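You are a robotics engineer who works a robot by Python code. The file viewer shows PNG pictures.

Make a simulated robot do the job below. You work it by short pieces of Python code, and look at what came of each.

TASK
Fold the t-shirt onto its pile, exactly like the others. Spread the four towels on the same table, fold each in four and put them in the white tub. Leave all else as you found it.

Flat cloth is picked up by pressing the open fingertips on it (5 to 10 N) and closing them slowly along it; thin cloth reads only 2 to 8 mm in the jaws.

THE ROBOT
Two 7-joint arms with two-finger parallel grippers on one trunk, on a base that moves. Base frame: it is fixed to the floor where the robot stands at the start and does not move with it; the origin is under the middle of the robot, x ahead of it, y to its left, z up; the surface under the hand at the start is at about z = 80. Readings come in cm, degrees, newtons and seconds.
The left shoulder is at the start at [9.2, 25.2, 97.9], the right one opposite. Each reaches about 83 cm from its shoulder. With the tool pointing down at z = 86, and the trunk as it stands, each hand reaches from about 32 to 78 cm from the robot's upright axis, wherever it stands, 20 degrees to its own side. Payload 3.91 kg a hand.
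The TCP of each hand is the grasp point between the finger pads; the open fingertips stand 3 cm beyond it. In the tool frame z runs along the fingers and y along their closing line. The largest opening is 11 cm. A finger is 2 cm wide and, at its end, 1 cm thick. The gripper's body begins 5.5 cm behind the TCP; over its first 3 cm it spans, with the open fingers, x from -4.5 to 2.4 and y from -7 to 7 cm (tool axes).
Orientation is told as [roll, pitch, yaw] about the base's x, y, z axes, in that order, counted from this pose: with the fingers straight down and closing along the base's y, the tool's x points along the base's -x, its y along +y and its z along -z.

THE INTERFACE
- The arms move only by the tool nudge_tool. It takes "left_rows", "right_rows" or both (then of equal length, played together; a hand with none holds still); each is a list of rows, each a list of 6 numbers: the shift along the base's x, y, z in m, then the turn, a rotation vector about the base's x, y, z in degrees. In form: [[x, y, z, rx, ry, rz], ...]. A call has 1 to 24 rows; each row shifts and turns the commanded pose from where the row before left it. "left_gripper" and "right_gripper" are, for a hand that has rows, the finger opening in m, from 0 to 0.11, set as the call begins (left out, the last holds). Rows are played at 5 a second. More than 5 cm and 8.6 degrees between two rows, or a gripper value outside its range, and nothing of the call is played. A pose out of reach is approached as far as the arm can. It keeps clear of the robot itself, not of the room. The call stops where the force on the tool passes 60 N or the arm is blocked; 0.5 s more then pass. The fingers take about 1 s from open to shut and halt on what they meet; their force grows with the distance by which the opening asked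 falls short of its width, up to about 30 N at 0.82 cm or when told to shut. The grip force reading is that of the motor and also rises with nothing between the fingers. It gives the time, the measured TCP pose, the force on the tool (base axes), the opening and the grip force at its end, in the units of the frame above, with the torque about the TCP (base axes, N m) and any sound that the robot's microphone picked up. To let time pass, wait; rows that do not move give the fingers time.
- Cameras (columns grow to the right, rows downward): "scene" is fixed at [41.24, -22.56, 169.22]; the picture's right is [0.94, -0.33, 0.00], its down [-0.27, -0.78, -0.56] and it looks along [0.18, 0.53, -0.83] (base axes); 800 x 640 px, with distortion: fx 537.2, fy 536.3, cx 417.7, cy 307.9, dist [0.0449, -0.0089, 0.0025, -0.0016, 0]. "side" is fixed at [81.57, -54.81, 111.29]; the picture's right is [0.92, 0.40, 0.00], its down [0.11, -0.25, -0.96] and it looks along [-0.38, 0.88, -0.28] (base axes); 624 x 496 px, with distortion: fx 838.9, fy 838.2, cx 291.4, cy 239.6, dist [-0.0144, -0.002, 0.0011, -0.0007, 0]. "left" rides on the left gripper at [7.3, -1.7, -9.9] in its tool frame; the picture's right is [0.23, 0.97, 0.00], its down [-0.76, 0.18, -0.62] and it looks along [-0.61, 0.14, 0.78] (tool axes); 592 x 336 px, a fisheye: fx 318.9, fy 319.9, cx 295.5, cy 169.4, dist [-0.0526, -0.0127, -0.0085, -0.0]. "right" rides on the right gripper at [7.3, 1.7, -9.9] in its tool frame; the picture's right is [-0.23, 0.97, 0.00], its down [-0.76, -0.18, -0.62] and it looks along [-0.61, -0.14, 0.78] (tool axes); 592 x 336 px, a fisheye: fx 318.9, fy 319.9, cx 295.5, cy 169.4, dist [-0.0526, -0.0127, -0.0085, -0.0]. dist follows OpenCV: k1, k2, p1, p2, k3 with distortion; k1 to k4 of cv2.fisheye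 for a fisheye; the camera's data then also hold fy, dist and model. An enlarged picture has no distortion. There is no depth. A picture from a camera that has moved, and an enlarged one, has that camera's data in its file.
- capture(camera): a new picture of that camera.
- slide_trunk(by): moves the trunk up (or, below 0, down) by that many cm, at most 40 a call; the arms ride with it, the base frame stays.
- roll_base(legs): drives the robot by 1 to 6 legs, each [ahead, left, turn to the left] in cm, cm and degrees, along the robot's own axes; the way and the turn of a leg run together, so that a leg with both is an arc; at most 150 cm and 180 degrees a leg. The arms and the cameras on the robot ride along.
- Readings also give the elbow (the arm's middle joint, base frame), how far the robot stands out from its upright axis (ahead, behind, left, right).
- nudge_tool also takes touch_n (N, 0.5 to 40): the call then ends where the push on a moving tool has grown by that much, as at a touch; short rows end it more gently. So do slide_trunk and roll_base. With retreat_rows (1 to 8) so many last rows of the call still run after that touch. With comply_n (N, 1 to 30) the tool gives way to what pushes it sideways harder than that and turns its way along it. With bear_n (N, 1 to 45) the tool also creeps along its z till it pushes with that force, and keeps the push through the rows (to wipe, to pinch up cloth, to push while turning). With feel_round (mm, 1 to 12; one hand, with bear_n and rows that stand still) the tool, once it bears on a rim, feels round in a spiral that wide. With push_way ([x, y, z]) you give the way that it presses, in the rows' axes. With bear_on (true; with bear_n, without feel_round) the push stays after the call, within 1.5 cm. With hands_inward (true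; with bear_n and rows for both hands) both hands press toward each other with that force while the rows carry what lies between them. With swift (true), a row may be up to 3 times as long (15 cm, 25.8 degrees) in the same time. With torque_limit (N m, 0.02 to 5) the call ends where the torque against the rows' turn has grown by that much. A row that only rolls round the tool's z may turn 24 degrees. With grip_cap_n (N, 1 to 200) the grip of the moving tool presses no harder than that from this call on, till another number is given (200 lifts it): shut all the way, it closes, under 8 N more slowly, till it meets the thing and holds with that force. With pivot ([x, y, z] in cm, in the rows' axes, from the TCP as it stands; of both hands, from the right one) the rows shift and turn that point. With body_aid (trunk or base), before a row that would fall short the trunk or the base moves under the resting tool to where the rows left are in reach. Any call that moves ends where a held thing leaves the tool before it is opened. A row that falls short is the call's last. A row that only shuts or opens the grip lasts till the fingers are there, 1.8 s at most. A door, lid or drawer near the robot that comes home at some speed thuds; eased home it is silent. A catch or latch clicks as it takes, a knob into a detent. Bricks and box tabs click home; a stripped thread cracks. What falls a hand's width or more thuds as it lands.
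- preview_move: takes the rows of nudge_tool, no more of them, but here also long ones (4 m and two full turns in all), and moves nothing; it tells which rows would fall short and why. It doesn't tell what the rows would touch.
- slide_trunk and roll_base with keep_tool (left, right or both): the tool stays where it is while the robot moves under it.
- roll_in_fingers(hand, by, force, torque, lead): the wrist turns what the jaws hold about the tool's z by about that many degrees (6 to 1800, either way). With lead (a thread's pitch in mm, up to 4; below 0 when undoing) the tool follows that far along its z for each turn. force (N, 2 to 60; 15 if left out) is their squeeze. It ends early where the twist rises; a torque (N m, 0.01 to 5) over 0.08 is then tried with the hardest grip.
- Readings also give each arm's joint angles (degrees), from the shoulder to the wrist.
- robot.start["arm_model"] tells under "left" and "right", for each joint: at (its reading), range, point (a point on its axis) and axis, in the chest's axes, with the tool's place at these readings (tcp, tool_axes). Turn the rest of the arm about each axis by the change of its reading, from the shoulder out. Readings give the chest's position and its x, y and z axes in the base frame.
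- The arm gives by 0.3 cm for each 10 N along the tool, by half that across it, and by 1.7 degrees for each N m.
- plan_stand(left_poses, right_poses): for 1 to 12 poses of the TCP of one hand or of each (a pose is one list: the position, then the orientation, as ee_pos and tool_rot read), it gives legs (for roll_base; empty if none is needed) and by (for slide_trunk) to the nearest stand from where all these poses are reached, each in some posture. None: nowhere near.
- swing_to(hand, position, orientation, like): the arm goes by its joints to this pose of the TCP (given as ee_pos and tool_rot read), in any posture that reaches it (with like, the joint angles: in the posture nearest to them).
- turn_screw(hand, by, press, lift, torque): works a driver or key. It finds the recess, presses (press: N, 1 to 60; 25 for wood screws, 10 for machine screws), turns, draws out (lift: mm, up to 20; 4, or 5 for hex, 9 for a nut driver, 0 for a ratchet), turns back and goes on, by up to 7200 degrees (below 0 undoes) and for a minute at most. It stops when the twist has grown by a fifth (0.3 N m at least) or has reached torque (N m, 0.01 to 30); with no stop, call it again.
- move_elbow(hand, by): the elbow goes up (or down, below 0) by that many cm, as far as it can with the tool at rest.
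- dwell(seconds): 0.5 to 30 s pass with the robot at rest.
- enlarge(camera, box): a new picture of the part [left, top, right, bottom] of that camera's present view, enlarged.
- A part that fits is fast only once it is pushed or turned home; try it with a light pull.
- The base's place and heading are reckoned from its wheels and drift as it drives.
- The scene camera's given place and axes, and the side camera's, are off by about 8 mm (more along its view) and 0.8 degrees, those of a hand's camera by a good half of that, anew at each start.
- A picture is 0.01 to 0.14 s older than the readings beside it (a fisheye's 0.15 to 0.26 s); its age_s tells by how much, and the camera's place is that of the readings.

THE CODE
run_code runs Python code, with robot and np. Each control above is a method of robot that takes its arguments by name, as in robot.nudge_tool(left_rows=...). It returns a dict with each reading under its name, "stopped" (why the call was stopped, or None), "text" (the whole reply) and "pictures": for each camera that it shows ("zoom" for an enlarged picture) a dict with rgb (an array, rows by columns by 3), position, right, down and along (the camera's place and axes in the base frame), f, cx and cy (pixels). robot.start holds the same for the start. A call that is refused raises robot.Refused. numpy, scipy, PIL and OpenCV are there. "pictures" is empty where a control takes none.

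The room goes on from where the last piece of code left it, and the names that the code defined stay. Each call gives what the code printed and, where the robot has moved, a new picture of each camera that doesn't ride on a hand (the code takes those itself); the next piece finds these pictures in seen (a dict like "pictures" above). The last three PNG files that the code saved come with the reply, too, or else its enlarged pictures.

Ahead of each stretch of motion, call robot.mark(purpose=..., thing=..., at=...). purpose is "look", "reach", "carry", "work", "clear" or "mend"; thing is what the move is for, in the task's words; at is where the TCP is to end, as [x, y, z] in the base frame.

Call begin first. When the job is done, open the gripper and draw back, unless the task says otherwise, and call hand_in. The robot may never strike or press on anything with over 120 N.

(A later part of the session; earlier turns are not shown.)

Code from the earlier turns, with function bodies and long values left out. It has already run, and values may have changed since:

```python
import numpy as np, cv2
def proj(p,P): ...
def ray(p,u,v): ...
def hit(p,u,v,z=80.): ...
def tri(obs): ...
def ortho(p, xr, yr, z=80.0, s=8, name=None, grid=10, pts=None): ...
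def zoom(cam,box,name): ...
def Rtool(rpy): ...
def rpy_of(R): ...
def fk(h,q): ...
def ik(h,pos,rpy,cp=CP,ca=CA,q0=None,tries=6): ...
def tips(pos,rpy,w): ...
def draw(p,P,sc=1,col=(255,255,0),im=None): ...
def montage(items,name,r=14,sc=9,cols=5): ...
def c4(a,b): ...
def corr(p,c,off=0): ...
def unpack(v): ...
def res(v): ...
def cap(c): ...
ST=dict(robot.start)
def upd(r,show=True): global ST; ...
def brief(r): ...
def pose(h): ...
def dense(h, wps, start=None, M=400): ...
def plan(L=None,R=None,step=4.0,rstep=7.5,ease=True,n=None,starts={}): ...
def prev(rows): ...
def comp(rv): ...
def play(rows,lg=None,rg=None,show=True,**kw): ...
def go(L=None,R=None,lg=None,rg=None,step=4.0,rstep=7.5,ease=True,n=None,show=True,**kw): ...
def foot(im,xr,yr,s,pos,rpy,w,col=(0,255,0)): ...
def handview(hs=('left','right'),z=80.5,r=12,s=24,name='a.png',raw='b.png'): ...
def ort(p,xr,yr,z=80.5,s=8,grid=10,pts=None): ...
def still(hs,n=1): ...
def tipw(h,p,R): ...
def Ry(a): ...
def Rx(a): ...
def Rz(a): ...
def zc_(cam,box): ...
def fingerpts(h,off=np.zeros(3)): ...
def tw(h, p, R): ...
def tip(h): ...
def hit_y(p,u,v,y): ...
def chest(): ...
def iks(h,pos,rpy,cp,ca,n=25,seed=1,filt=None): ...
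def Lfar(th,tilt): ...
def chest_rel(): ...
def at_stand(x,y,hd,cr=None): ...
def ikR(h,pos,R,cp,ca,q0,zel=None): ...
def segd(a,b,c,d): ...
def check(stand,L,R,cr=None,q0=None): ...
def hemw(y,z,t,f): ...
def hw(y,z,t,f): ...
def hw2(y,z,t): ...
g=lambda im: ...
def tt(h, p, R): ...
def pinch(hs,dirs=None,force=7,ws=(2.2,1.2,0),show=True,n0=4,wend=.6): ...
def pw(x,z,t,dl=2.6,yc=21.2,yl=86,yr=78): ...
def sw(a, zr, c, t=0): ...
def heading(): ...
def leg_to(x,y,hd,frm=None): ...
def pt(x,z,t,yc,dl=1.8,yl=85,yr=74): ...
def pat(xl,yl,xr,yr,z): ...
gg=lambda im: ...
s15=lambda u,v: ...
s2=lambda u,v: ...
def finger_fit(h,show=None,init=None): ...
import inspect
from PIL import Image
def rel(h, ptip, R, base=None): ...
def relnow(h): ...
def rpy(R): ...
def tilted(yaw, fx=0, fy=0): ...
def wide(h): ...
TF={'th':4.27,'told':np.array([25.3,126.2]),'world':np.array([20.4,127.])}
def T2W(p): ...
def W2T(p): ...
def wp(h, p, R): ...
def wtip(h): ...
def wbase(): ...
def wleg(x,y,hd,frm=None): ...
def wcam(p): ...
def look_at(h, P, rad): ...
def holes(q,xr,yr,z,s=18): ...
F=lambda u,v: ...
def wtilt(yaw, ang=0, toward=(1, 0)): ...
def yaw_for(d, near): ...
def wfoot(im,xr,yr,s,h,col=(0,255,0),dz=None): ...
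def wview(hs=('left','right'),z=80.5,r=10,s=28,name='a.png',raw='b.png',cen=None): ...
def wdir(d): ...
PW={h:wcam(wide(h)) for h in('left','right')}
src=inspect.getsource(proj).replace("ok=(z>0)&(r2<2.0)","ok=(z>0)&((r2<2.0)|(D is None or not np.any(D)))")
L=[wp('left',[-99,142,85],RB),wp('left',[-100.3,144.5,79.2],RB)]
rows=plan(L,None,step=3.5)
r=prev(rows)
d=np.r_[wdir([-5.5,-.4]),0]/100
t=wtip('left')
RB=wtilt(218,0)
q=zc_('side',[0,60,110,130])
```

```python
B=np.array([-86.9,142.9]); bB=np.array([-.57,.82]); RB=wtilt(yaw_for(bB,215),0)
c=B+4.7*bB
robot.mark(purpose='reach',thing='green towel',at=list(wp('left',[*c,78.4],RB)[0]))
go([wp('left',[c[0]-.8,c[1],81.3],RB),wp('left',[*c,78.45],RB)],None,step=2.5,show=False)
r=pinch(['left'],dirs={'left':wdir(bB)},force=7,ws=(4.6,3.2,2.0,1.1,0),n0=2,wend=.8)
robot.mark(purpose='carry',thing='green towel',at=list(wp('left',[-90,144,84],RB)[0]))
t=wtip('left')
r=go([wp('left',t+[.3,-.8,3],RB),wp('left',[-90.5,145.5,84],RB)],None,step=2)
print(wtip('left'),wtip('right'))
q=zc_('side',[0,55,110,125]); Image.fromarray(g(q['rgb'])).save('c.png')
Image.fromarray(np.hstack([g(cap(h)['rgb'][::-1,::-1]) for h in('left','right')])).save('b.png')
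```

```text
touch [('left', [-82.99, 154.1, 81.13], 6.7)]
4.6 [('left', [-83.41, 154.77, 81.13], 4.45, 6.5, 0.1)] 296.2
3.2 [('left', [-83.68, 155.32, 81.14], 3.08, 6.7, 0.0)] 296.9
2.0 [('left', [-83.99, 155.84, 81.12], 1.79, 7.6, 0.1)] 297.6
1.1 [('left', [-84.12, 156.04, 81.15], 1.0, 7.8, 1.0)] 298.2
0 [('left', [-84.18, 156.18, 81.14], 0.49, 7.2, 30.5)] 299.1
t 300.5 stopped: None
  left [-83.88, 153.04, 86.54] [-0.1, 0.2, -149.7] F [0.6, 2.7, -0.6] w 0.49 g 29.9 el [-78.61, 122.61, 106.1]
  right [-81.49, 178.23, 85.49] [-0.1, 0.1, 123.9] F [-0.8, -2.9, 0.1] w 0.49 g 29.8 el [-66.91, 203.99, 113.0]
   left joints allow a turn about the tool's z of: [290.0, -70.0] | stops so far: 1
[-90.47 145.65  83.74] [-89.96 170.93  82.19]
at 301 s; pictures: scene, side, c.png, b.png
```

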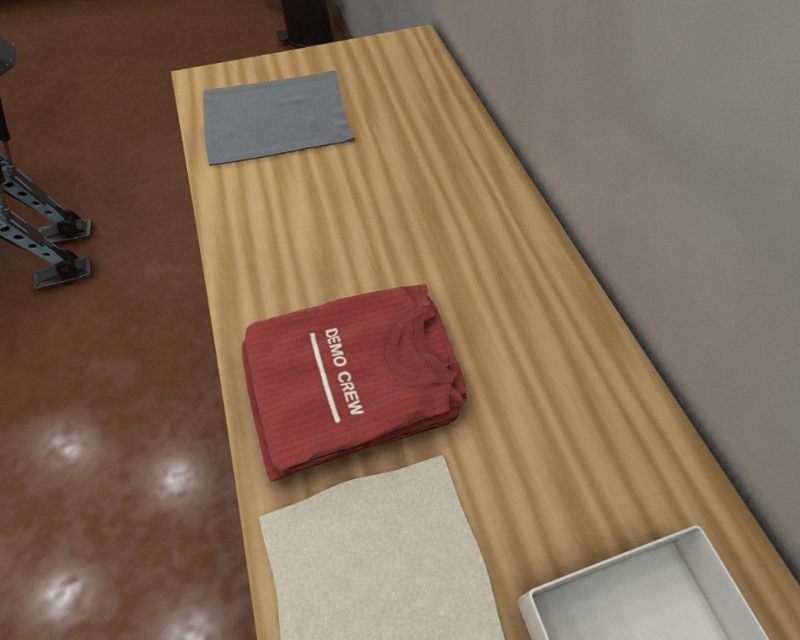

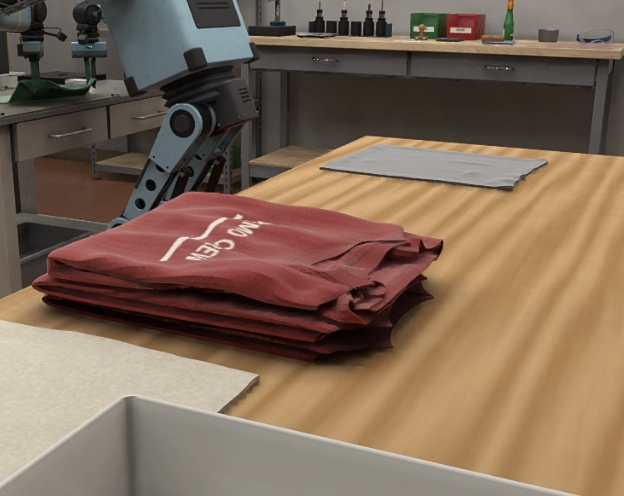

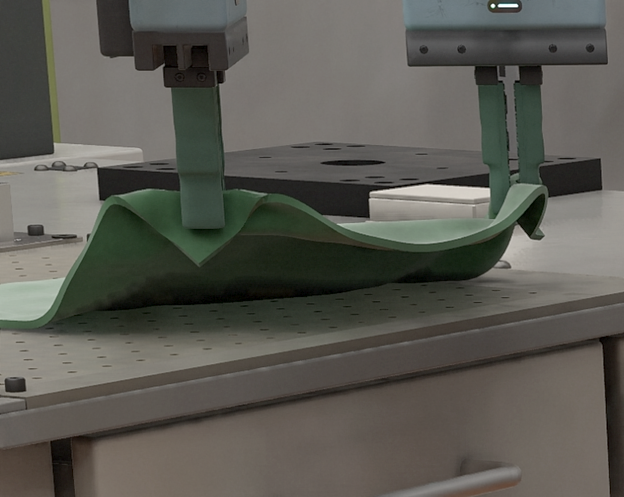

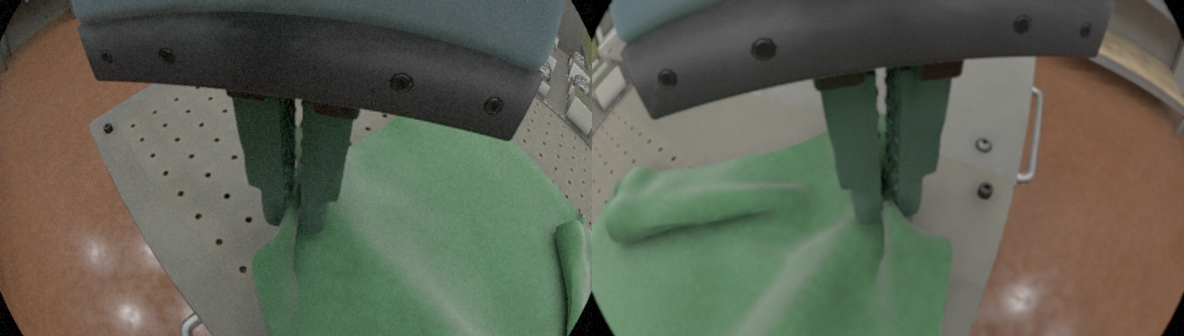

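```python
pL,RL=relnow('left'); pR,RR=relnow('right'); print(pL,rpy(RL),pR,rpy(RR))
yl=rpy(RL)[2]; yr_=rpy(RR)[2]
L=[rel('left',[45,6.5,92],tilted(yl,2)),rel('left',[47,10.5,104],tilted(38,8)),rel('left',[46,12.4,112],tilted(40,12))]
R=[rel('right',[45,-18.3,92],tilted(yr_,2)),rel('right',[47,-14.3,104],tilted(-49,8)),rel('right',[46,-12.4,112],tilted(-48,12))]
rows=plan(L,R,step=3.2); r=prev(rows)
if 'every row' in r['text']:
    robot.mark(purpose='carry',thing='green towel',at=list(W2T([40,60,115])))
    r=play(rows)
    Image.fromarray(np.hstack([g(cap(h)['rgb'][::-1,::-1]) for h in('left','right')])).save('b.png')
    q=zc_('side',[0,0,150,120]); Image.fromarray(g(q['rgb'])).save('c.png')
```

```text
[42.7   5.01 83.54] [-0.1  0.2 34.9] [ 42.34 -20.28  82.49] [ -0.1   0.1 -51.5]
preview: every row is in reach
t 303.5 stopped: None
  left [-87.16, 145.8, 114.77] [-7.7, -9.1, -143.7] F [0.2, 1.3, 0.0] w 0.49 g 29.7 el [-77.79, 116.2, 125.3]
  right [-85.09, 170.69, 115.31] [8.6, -8.3, 126.5] F [-0.4, -1.2, -0.1] w 0.49 g 30.0 el [-70.18, 198.4, 127.7]
   left joints allow a turn about the tool's z of: [290.0, -50.0] | right joints allow a turn about the tool's z of: [230.0, -110.0] | stops so far: 1
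at 305 s; pictures: scene, side, b.png, c.png
```

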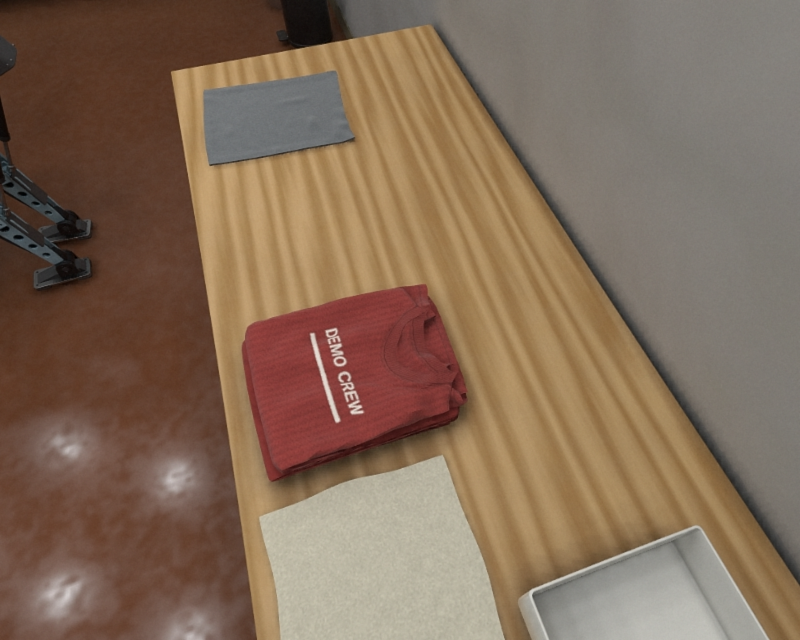

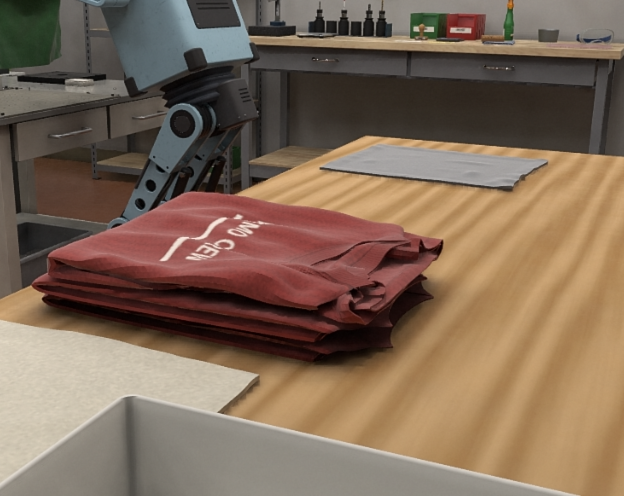

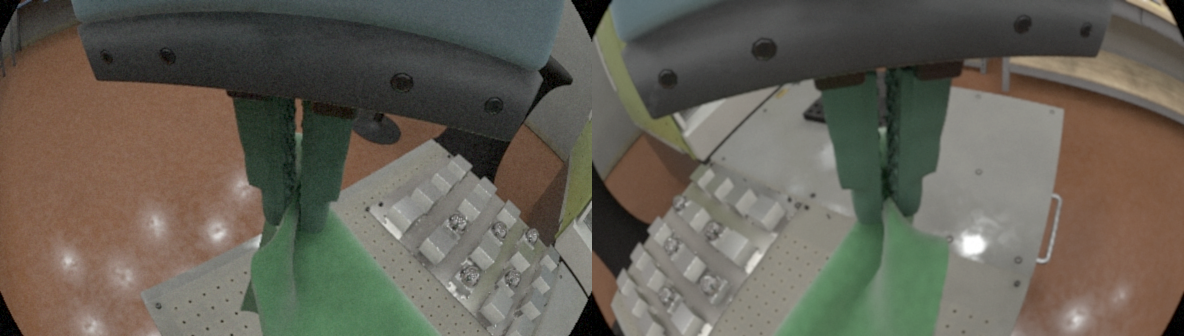

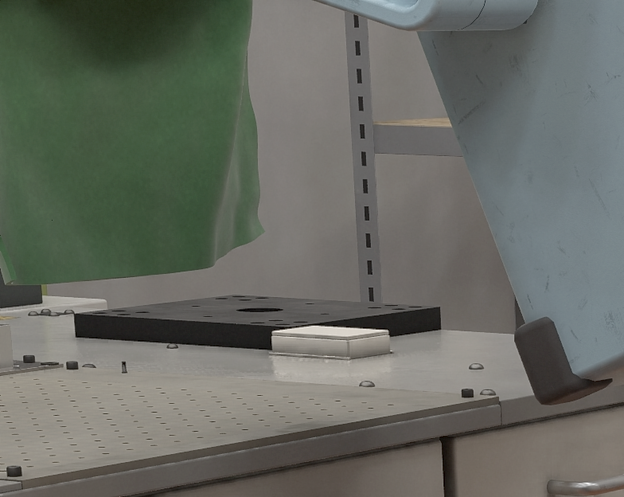

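```python
l1=wleg(-35,130,275); l2=wleg(-2,60,360,frm=(-35,130,275)); print(l1,l2)
r=upd(robot.roll_base(legs=[l1,l2]))
print(wbase())
ims=[]
for h in('left','right'):
    p=wcam(wide(h)); ims.append(g(ort(p,(10,100),(0,130),80,6,grid=10)))
Image.fromarray(np.hstack(ims)).save('a.png')
```

```text
[7.1726464479659455, 26.112153668051622, 95.32999999999998] [78.63685966120595, -32.186363574301474, 85.0]
t 317.0 stopped: None
  left [48.05, 77.68, 114.74] [-7.6, -9.3, 41.4] F [0.0, -1.4, -0.1] w 0.49 g 29.7 el [36.09, 106.2, 125.29]
  right [48.24, 52.69, 115.23] [8.8, -8.0, -48.4] F [0.2, 1.6, -0.2] w 0.49 g 30.1 el [35.8, 23.72, 127.6]
   stops so far: 1 | cut short: leg 1, 2
[ 2.73 64.16  4.37]
at 318 s; pictures: scene, side, a.png
```

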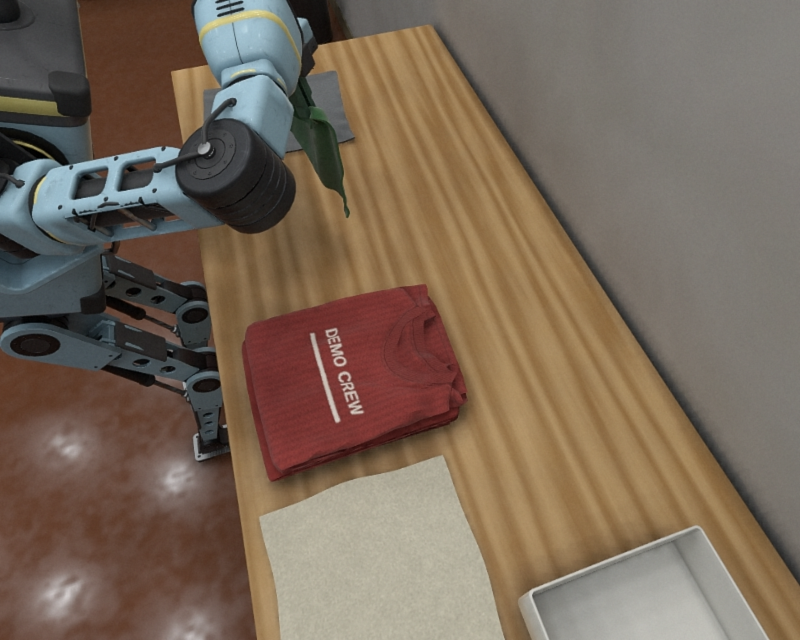

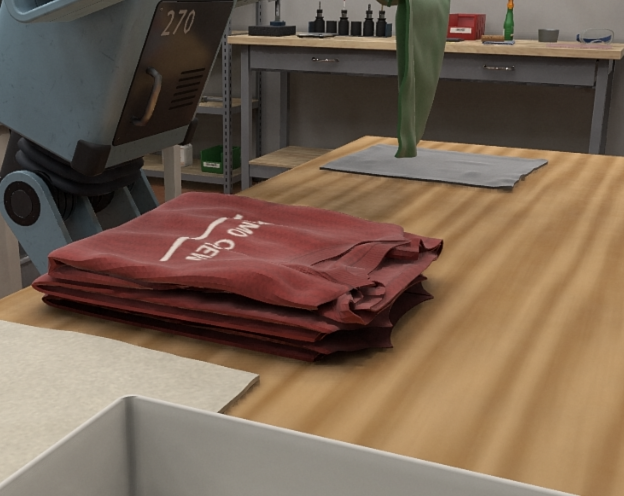

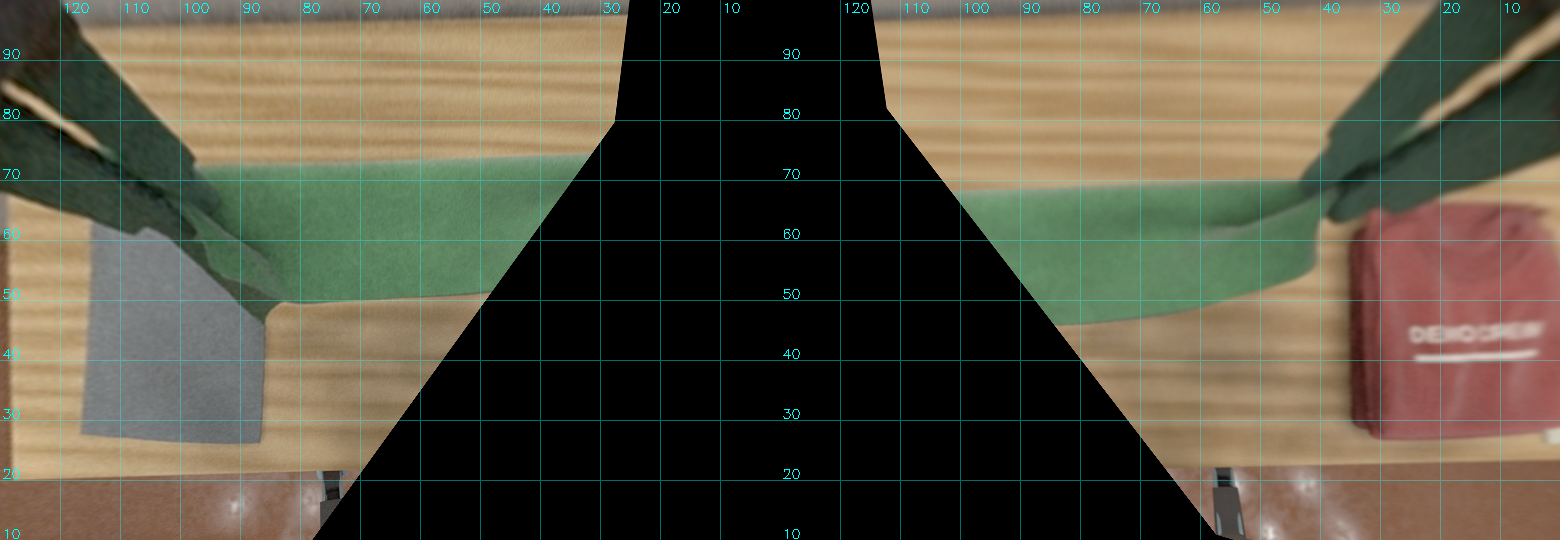

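```python
def refit(old_pt,new_pt,dth):
    t=W2T(np.array(old_pt,float)); TF['told']=t[:2]; TF['world']=np.array(new_pt,float); TF['th']+=dth
refit([20.0,128.3],[20.5,127.3],-1.5); print(wbase(),wtip('left'),wtip('right'))
for x,t in((72,30),(76,35),(80,40),(83,45),(85,55)):
    L=[rel('left',[x-8,12.4,112],tilted(40,t-5)),rel('left',[x,12.4,106],tilted(40,t))]
    R=[rel('right',[x-8,-12.4,112],tilted(-48,t-5)),rel('right',[x,-12.4,106],tilted(-48,t))]
    print(x,t,end=' '); prev(plan(L,R))
print(ST['trunk travel left (down, up)'],ST['chest position'],ST['robot x, y, heading'])
```

```text
[ 1.56 63.63  2.87] [ 46.56  78.68 112.01] [ 47.95  53.7  111.99]
72 30 preview: every row is in reach
76 35 preview: every row is in reach
80 40 preview: every row is in reach
83 45 preview: every row is in reach
85 55 preview: every row is in reach
[-43.7, 7.8] [6.16, 64.74, 118.48] [3.0, 64.85, 0.1]
at 321 s; pictures: scene, side
```

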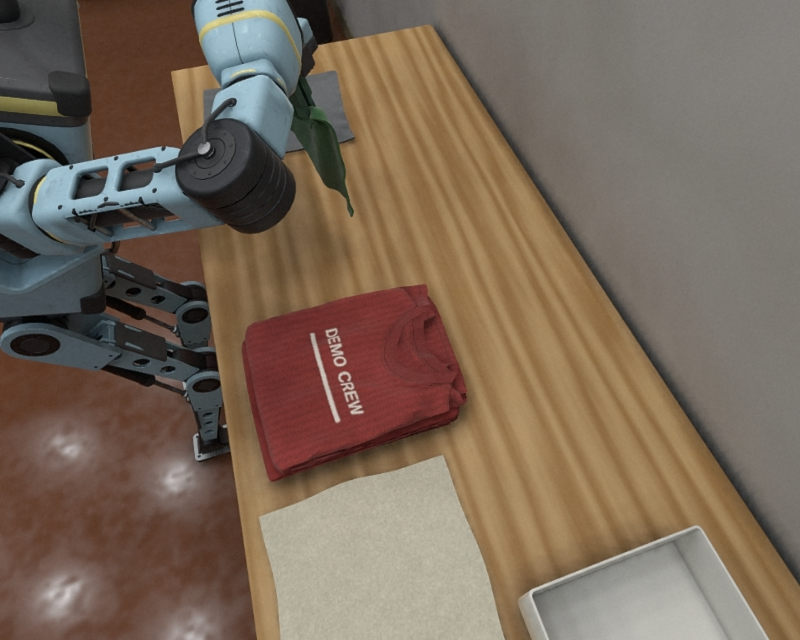

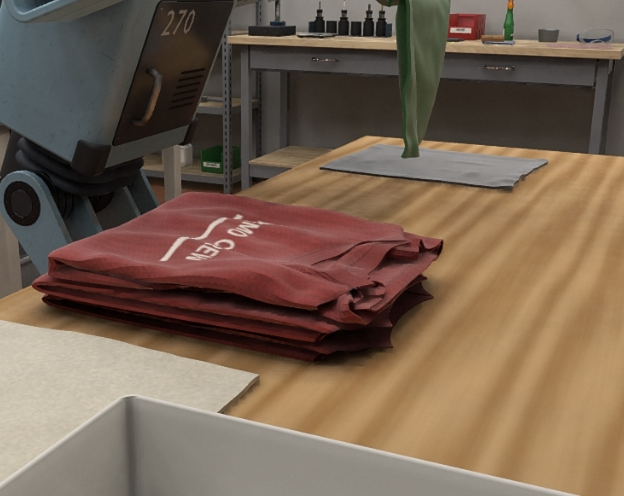

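```python
ps=cap('scene'); pd=cap('side'); print(tri([(ps,352,215),(pd,407,157)]))
yc=61.
def LR(path,hw=12.45,yl=41,yr=-47,out=None):
    L=[];R=[]
    for i,(x,y,z,t) in enumerate(path):
        o=0 if out is None else out[i]
        L.append(wp('left',[x,y+hw,z],tilted(yl,t,o))); R.append(wp('right',[x,y-hw,z],tilted(yr,t,-o)))
    return L,R
p1=[(70,yc+1.5,111,32),(83,yc,109,45),(85,yc,106.5,48)]
p2=[(83,yc,102,44),(75.5,yc,93.5,28),(67.5,yc,86,8),(63,yc,83.2,-5),(62.6,yc,82.4,-8)]
L,R=LR(p1+p2,out=[0,0,0,0,0,3,7,8]); r=prev(plan(L,R,step=3.2))
if 'every row' in r['text']:
    robot.mark(purpose='work',thing='green towel',at=list(L[-1][0]))
    r=go(L[:3],R[:3],step=3.0,show=False)
    if not r['stopped']:
        rows=plan(L[3:],R[3:],step=2.6); rows={h:np.vstack([np.zeros((1,6)),v]) for h,v in rows.items()}
        r=play(rows)
    print(wtip('left'),wtip('right'))
    ps=cap('scene'); Image.fromarray(g(ort(ps,(45,97),(32,90),80.5,12,grid=10))).save('a.png')
    q=zc_('side',[430,130,624,270]); Image.fromarray(g(q['rgb'])).save('c.png')
    Image.fromarray(np.hstack([g(cap(h)['rgb'][::-1,::-1]) for h in('left','right')])).save('b.png')
```

```text
(array([52.19, 50.42, 90.78]), [0.11474324337702485, 0.11465348852516166])
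preview: left hand would fall short: row 12, 13 (row 12: the arm is stretched; short by 0.3 cm and 0.0 degrees; the last pose is in reach with the trunk moved by -5.0 cm; with body_aid the robot looks for a place from which the rows are in reach)
at 321 s; pictures: scene, side
```

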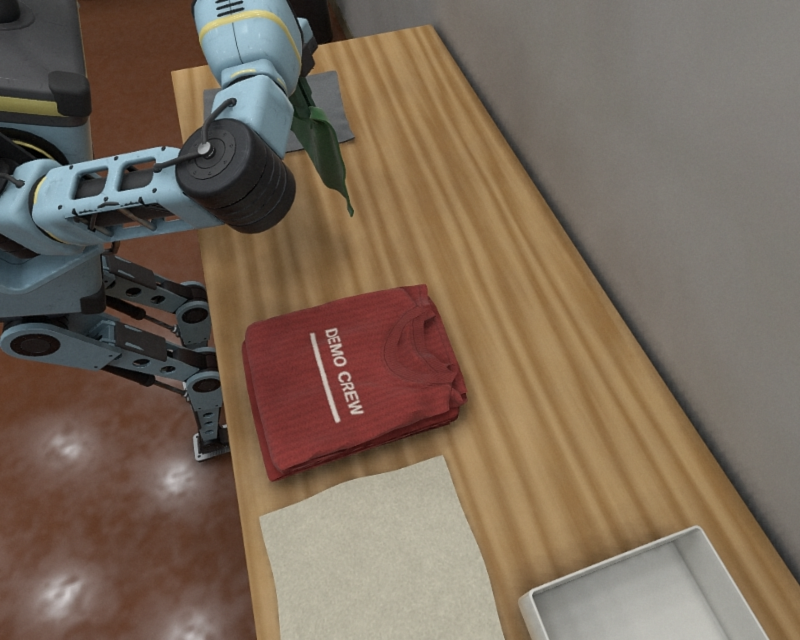

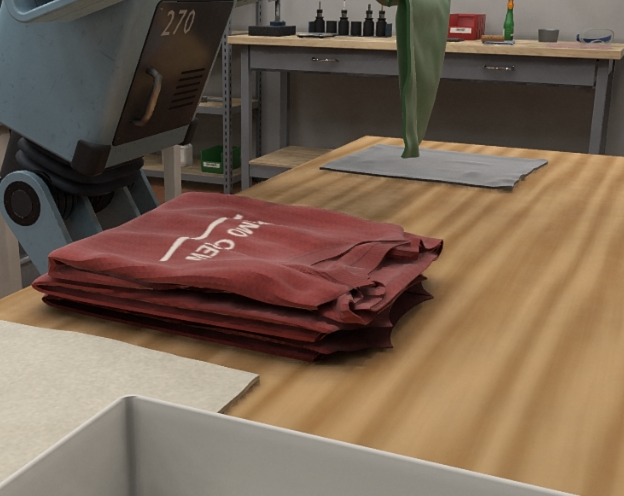

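```python
robot.mark(purpose='work',thing='green towel',at=list(L[-1][0]))
r=upd(robot.slide_trunk(by=-4),False)
p1=[(70,yc+1.5,108.5,32),(82,yc,107,43),(84.5,yc,104.3,47)]
p2=[(82.5,yc,100.5,43),(75.5,yc,93,28),(67.5,yc,86,8),(63,yc,83.2,-5),(62.6,yc,82.4,-8)]
L,R=LR(p1+p2,out=[0,0,0,0,0,3,7,8]); r=prev(plan(L,R,step=3.2))
if 'every row' in r['text']:
    r=go(L[:3],R[:3],step=3.0,show=False)
    if not r['stopped']:
        rows=plan(L[3:],R[3:],step=2.6); rows={h:np.vstack([np.zeros((1,6)),v]) for h,v in rows.items()}
        r=play(rows)
    print(wtip('left'),wtip('right'))
    ps=cap('scene'); Image.fromarray(g(ort(ps,(45,97),(32,90),80.5,12,grid=10))).save('a.png')
    q=zc_('side',[430,130,624,270]); Image.fromarray(g(q['rgb'])).save('c.png')
    Image.fromarray(np.hstack([g(cap(h)['rgb'][::-1,::-1]) for h in('left','right')])).save('b.png')
```

```text
preview: every row is in reach
t 329.0 stopped: None
  left [64.91, 71.27, 85.12] [11.1, 0.9, 38.4] F [0.2, -0.7, -0.4] w 0.49 g 29.7 el [41.7, 85.21, 107.42]
  right [63.68, 47.25, 85.63] [-11.1, -0.4, -49.6] F [-0.3, 0.7, 0.6] w 0.48 g 30.1 el [41.39, 32.0, 107.89]
   left joints allow a turn about the tool's z of: [250.0, -90.0] | right joints allow a turn about the tool's z of: [260.0, -80.0] | stops so far: 1
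[62.67 73.44 82.38] [62.61 48.58 82.39]
at 330 s; pictures: scene, side, a.png, c.png, b.png
```

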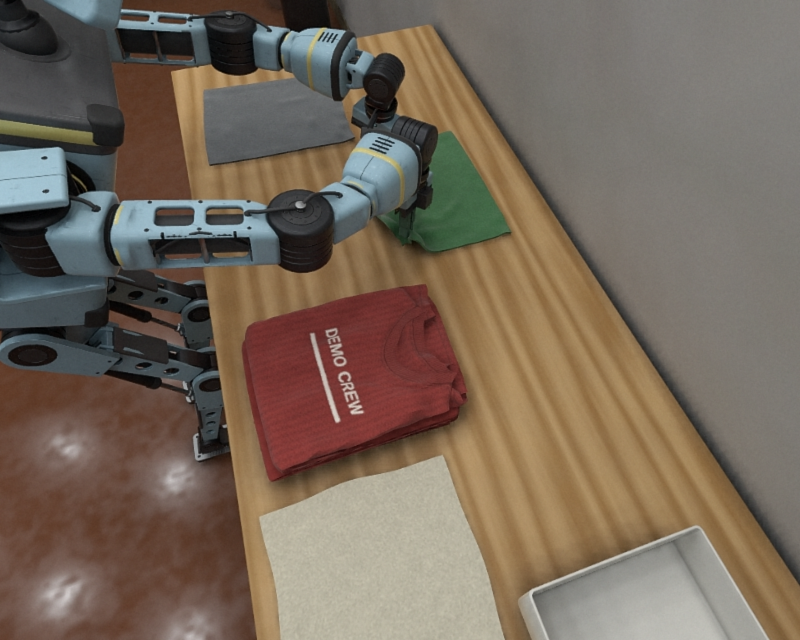

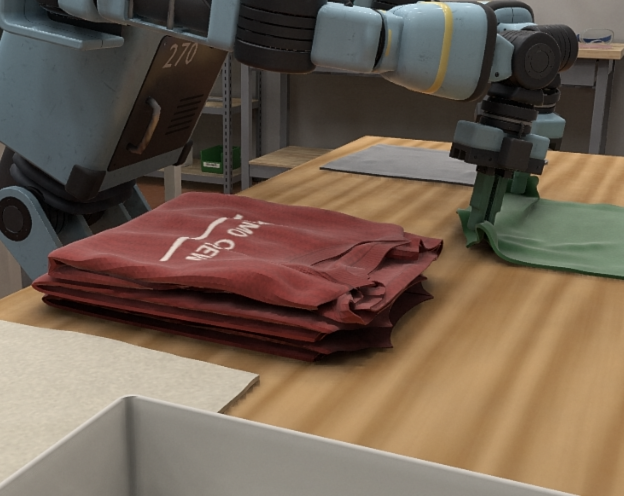

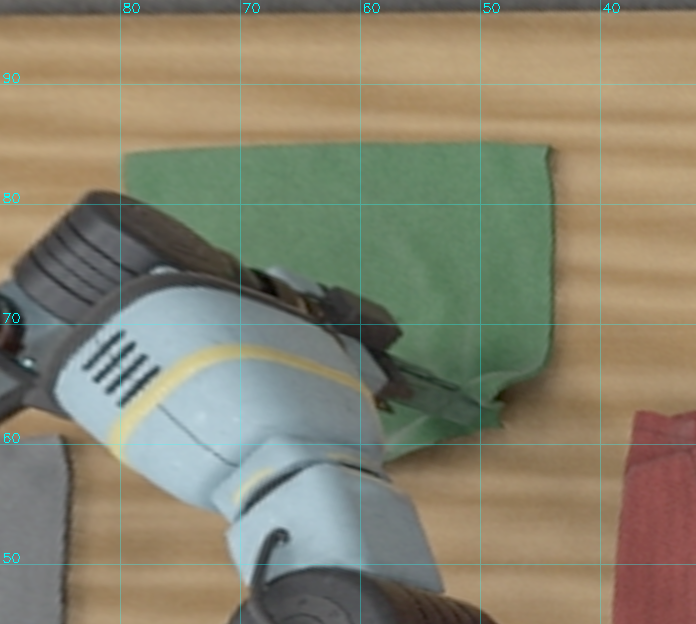

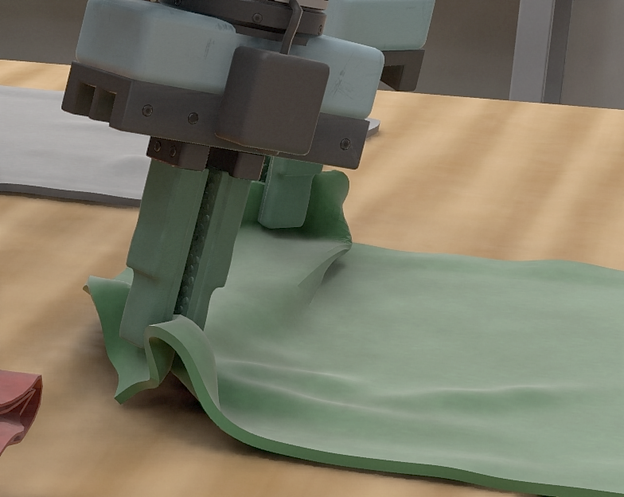

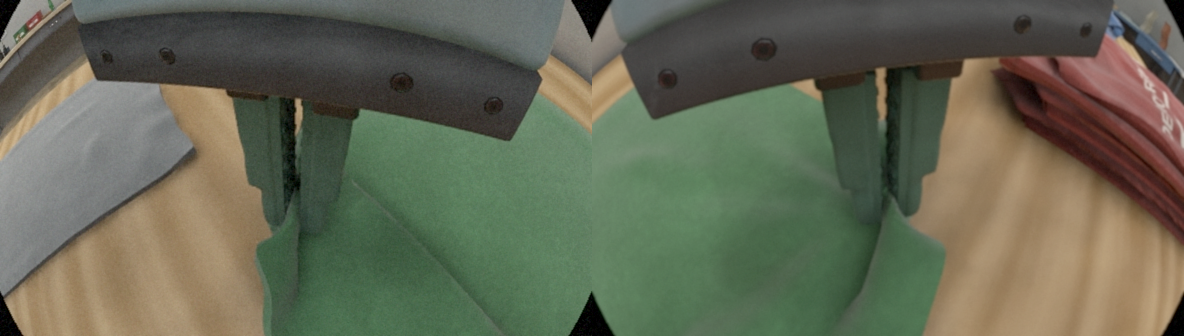

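```python
def unpinch(hs,dirs,ws=(2.4,4.4,6.2),force=3,n0=2):
    # dirs: world directions toward the cloth's body; the inner finger stays, the outer slides out
    play(still(hs,n0),bear_n=force,show=False); print('touch',[(h,wtip(h),ST[h+'_ft_force'][2]) for h in hs])
    for w in ws:
        rows={}
        for h in hs:
            y=pose(h)[1][:,1]; y=-y*np.sign(y[:2]@wdir(dirs[h])); d=np.zeros(6); d[:3]=y*max(0,w-ST[h+'_grip_width'])/200; rows[h]=np.array([d])
        r=play(rows,lg=w if 'left' in hs else None,rg=w if 'right' in hs else None,bear_n=force,show=False)
    print('open',[(h,wtip(h),ST[h+'_grip_width'],ST[h+'_ft_force'][2]) for h in hs])
L,R=LR([(62,yc,80.55,0)])
go(L,R,step=1.2,show=False)
unpinch(['left','right'],{'left':(.66,-.75),'right':(.73,.68)})
tl,tr=wtip('left'),wtip('right')
robot.mark(purpose='clear',thing='green towel',at=list(wp('right',[52,44,96],tilted(-35,5))[0]))
L=[wp('left',tl+[-.3,.3,3],tilted(41,0)),wp('left',[55,77,91],tilted(30,3)),wp('left',[51,78,97],tilted(15,5))]
R=[wp('right',tr+[-.3,-.3,3],tilted(-47,0)),wp('right',[55,45,91],tilted(-35,3)),wp('right',[51,44,97],tilted(-20,5))]
go(L,R,step=3.2)
ps=cap('scene'); ims=[g(ort(ps,(45,97),(32,90),80.5,9,grid=10))]
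for h in('left','right'): ims.append(g(ort(wcam(wide(h)),(45,97),(32,90),80.5,9,grid=10)))
Image.fromarray(np.hstack(ims)).save('a.png')
q=zc_('side',[420,150,624,290]); Image.fromarray(g(q['rgb'])).save('c.png')
```

```text
touch [('left', array([62.02, 73.48, 80.61]), 2.2), ('right', array([62.04, 48.59, 80.68]), 2.8)]
open [('left', array([60.16, 75.64, 80.33]), 6.19, 1.8), ('right', array([59.95, 46.63, 80.53]), 6.19, 2.1)]
t 336.4 stopped: None
  left [52.83, 76.83, 99.69] [-1.4, -4.9, 12.4] F [0.1, -0.4, 0.4] w 6.19 g 0.1 el [39.1, 104.7, 112.3]
  right [51.05, 42.85, 100.28] [1.7, -5.1, -22.8] F [0.3, 0.2, 0.5] w 6.19 g 0.0 el [33.89, 16.89, 113.6]
   left joints allow a turn about the tool's z of: [250.0, -90.0] | right joints allow a turn about the tool's z of: [260.0, -70.0] | stops so far: 1
at 336 s; pictures: scene, side, a.png, c.png
```

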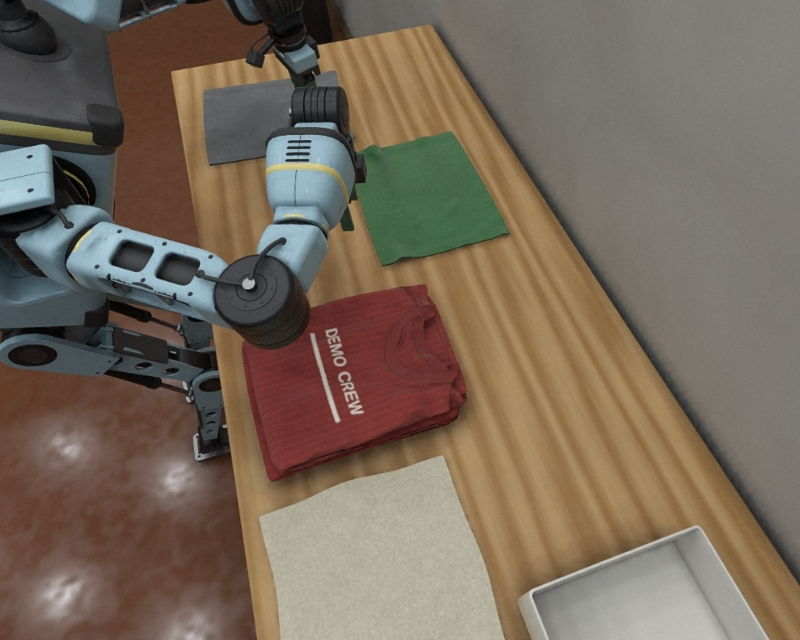

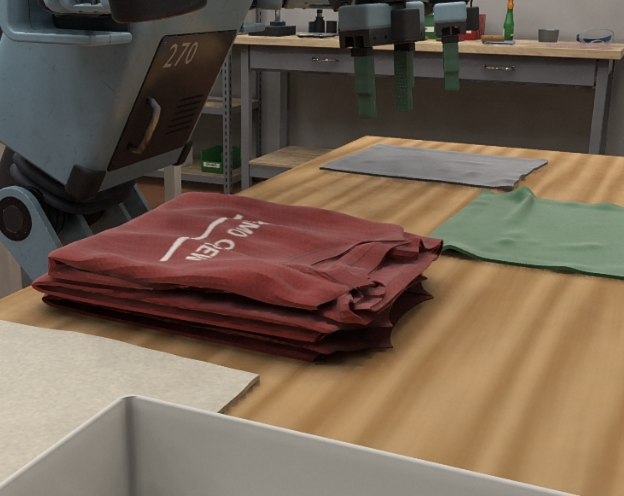

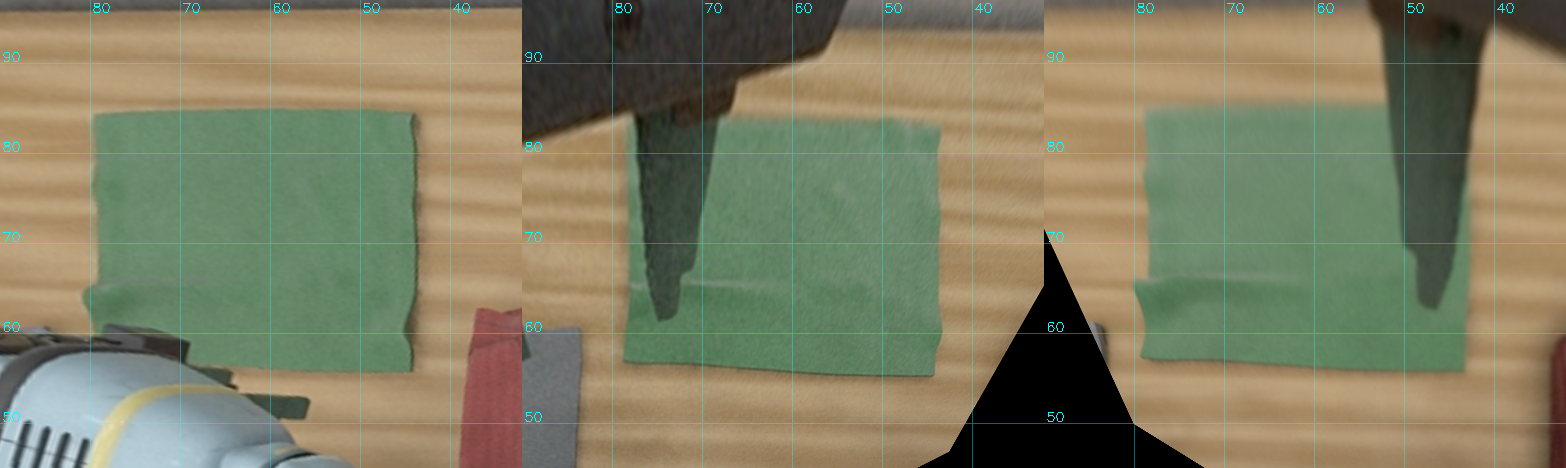

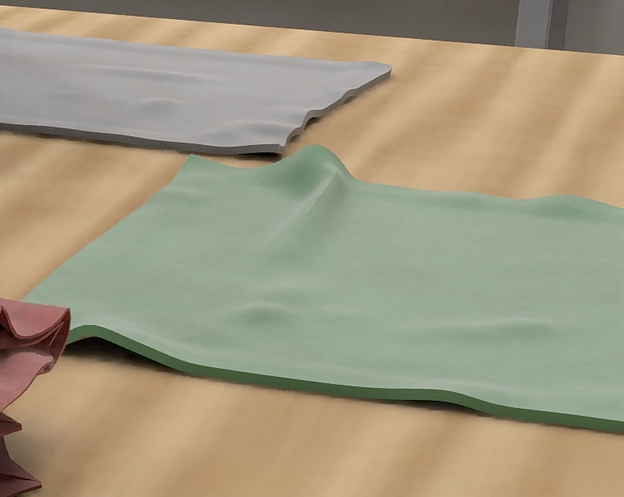

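```python
Rl=tilted(85,0)
L=[wp('left',[62,77,86],tilted(72,0)),wp('left',[64,76.8,80.5],Rl)]
rows=plan(L,None,step=3.5,rstep=8.2); r=prev(rows)
if 'every row' in r['text']:
    robot.mark(purpose='work',thing='green towel',at=list(L[-1][0]))
    play(rows,lg=8.2,show=False)
    unpinch(['left'],{'left':(1,0)},ws=(10.4,),force=3)
    tl=wtip('left')
    L=[wp('left',tl+[0,0,3],Rl),wp('left',[55,80,94],tilted(50,3)),wp('left',[46,82,104],tilted(5,8))]
    R=[wp('right',[51,44,97.2],tilted(-20,5)),wp('right',[50,44,100],tilted(-15,6)),wp('right',[47,45,104],tilted(-5,8))]
    robot.mark(purpose='clear',thing='green towel',at=list(L[-1][0]))
    go(L,R,step=3.8,rstep=8.2)
q=zc_('side',[420,150,624,290]); Image.fromarray(g(q['rgb'])).save('c.png')
```

```text
preview: every row is in reach
touch [('left', array([63.95, 76.78, 80.34]), 1.6)]
open [('left', array([62.92, 76.92, 80.31]), 10.35, 2.7)]
t 343.5 stopped: None
  left [47.83, 81.06, 106.69] [-0.5, -8.4, 2.3] F [0.2, 0.1, 0.0] w 10.39 g 0.1 el [35.79, 109.61, 118.0]
  right [47.16, 44.09, 107.31] [0.6, -7.9, -7.4] F [-0.1, 0.0, 0.3] w 6.19 g 0.0 el [33.49, 16.8, 117.1]
   left joints allow a turn about the tool's z of: [250.0, -90.0] | right joints allow a turn about the tool's z of: [270.0, -70.0] | stops so far: 1
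at 343 s; pictures: scene, side, c.png
```

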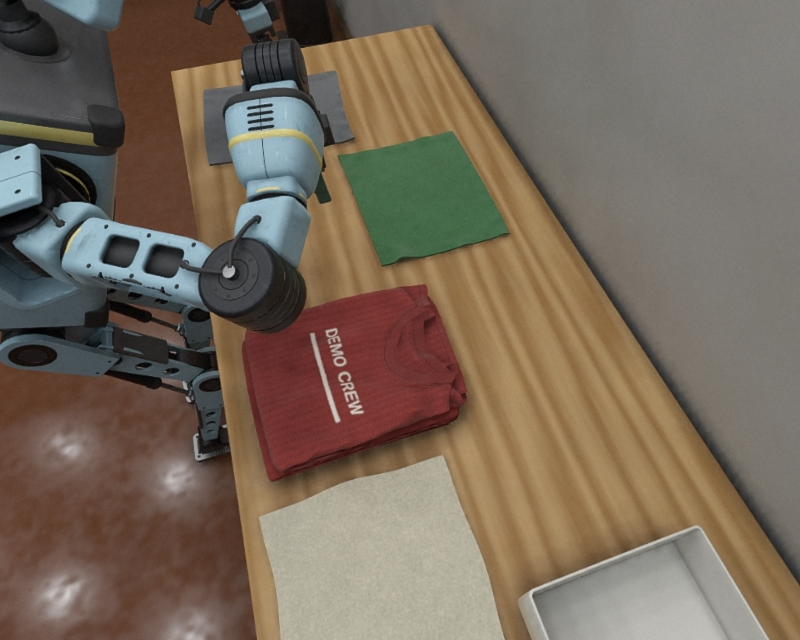

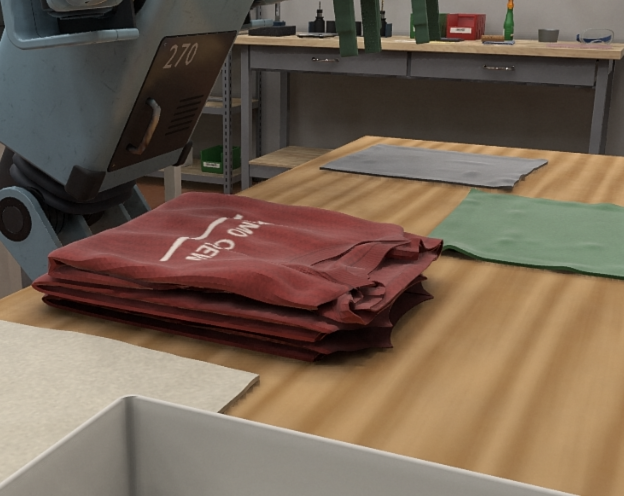

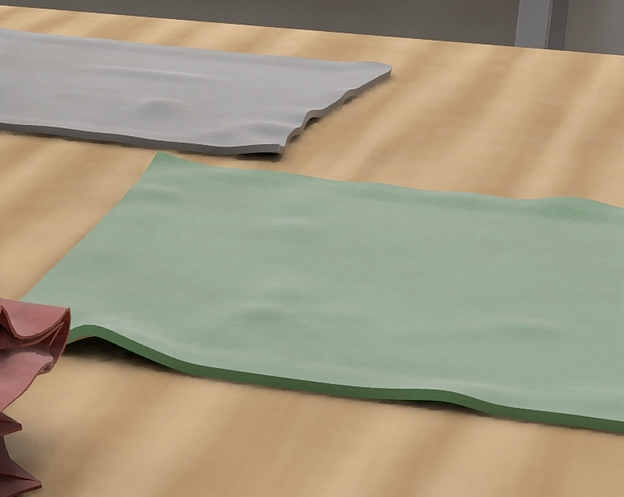

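```python
robot.mark(purpose='reach',thing='blue towel',at=list(W2T([40,-48,95])))
r=upd(robot.roll_base(legs=[wleg(-8,-44,0)]))
print(wbase())
ims=[]
for h in('left','right'):
    p=wcam(wide(h)); ims.append(g(ort(p,(10,100),(-85,20),80,7,grid=10)))
Image.fromarray(np.hstack(ims)).save('a.png')
Image.fromarray(np.hstack([g(cap(h)['rgb'][::-1,::-1]) for h in('left','right')])).save('b.png')
```

```text
t 353.0 stopped: None
  left [33.38, -31.97, 106.7] [-0.5, -8.3, -3.2] F [-0.2, -0.5, 0.2] w 10.39 g 0.0 el [24.2, -2.39, 117.89]
  right [29.1, -68.67, 107.26] [0.6, -7.8, -13.0] F [-0.2, 0.2, 0.5] w 6.19 g 0.0 el [12.91, -94.42, 117.08]
   stops so far: 1
[ -9.16 -45.81  -3.03]
at 353 s; pictures: scene, side, a.png, b.png
```

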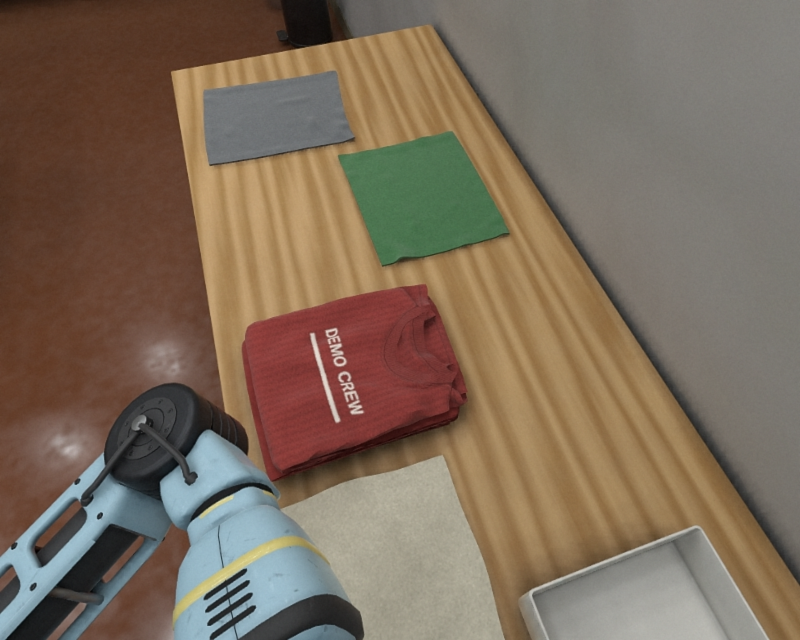

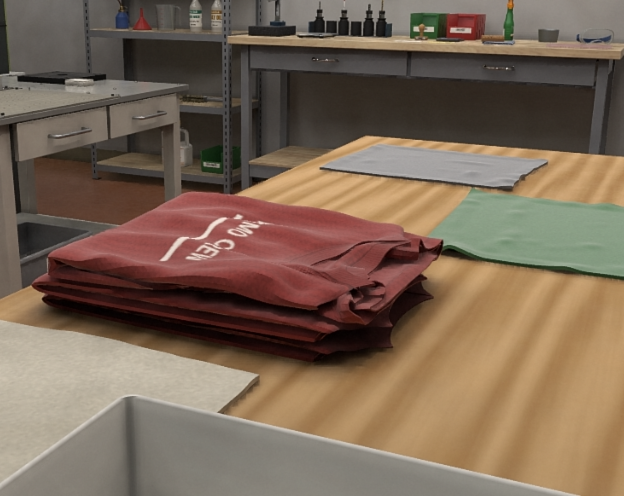

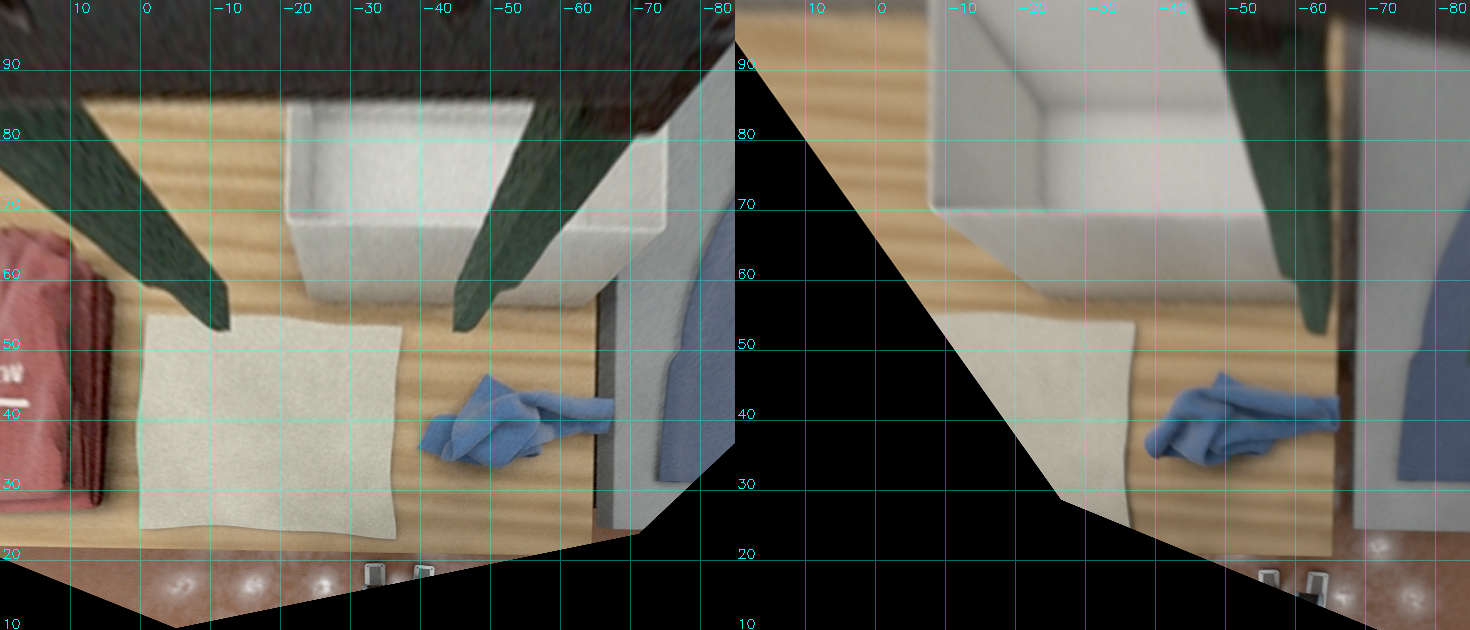

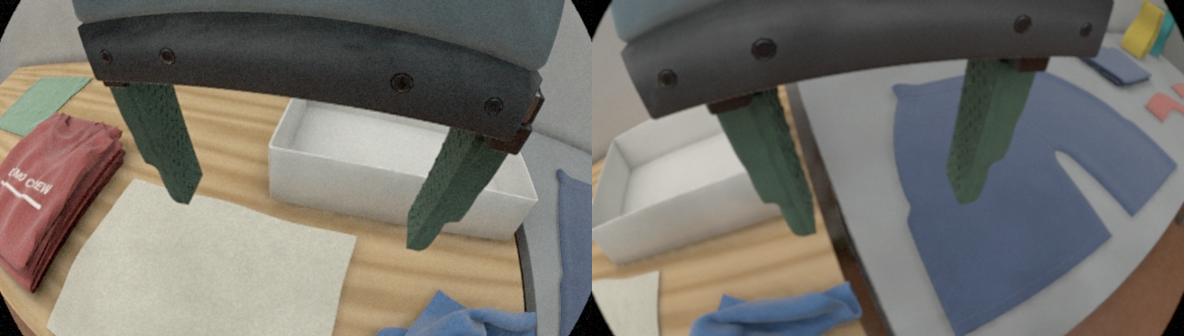

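```python
refit([24.7,0.1],[23.6,3.1],0.95); print(wbase())
def look_at(h,P,rad):
    p=wcam(cap(h)) if h in('left','right') else cap(h)
    u,v,ok=proj(p,np.array(P,float)); rr=rad*p['f']/np.linalg.norm(np.array(P)-p['position'])
    H,W=p['rgb'].shape[:2]; ex=max(0,8-v,v-H+8,8-u,u-W+8); u=float(np.clip(u,8,W-8)); v=float(np.clip(v,8,H-8)); rr+=ex
    ry=min(rr,v,H-v); rx=min(rr,u,W-u)
    q=zc_(h,[int(u-rx),int(v-ry),int(u+rx),int(v+ry)]); return wcam(q) if h in('left','right') else q
Q={h:look_at(h,[40,-49,82],14) for h in('left','right')}
Image.fromarray(np.hstack([cv2.resize(gg(Q[h]['rgb'][::-1,::-1]),(800,800),interpolation=cv2.INTER_CUBIC) for h in Q])).save('a.png')
Image.fromarray(np.hstack([g(ort(Q[h],(28,52),(-67,-33),81,22,grid=2)) for h in Q])).save('b.png')
```

```text
[ -9.49 -43.37  -2.08]
at 353 s; pictures: a.png, b.png
```

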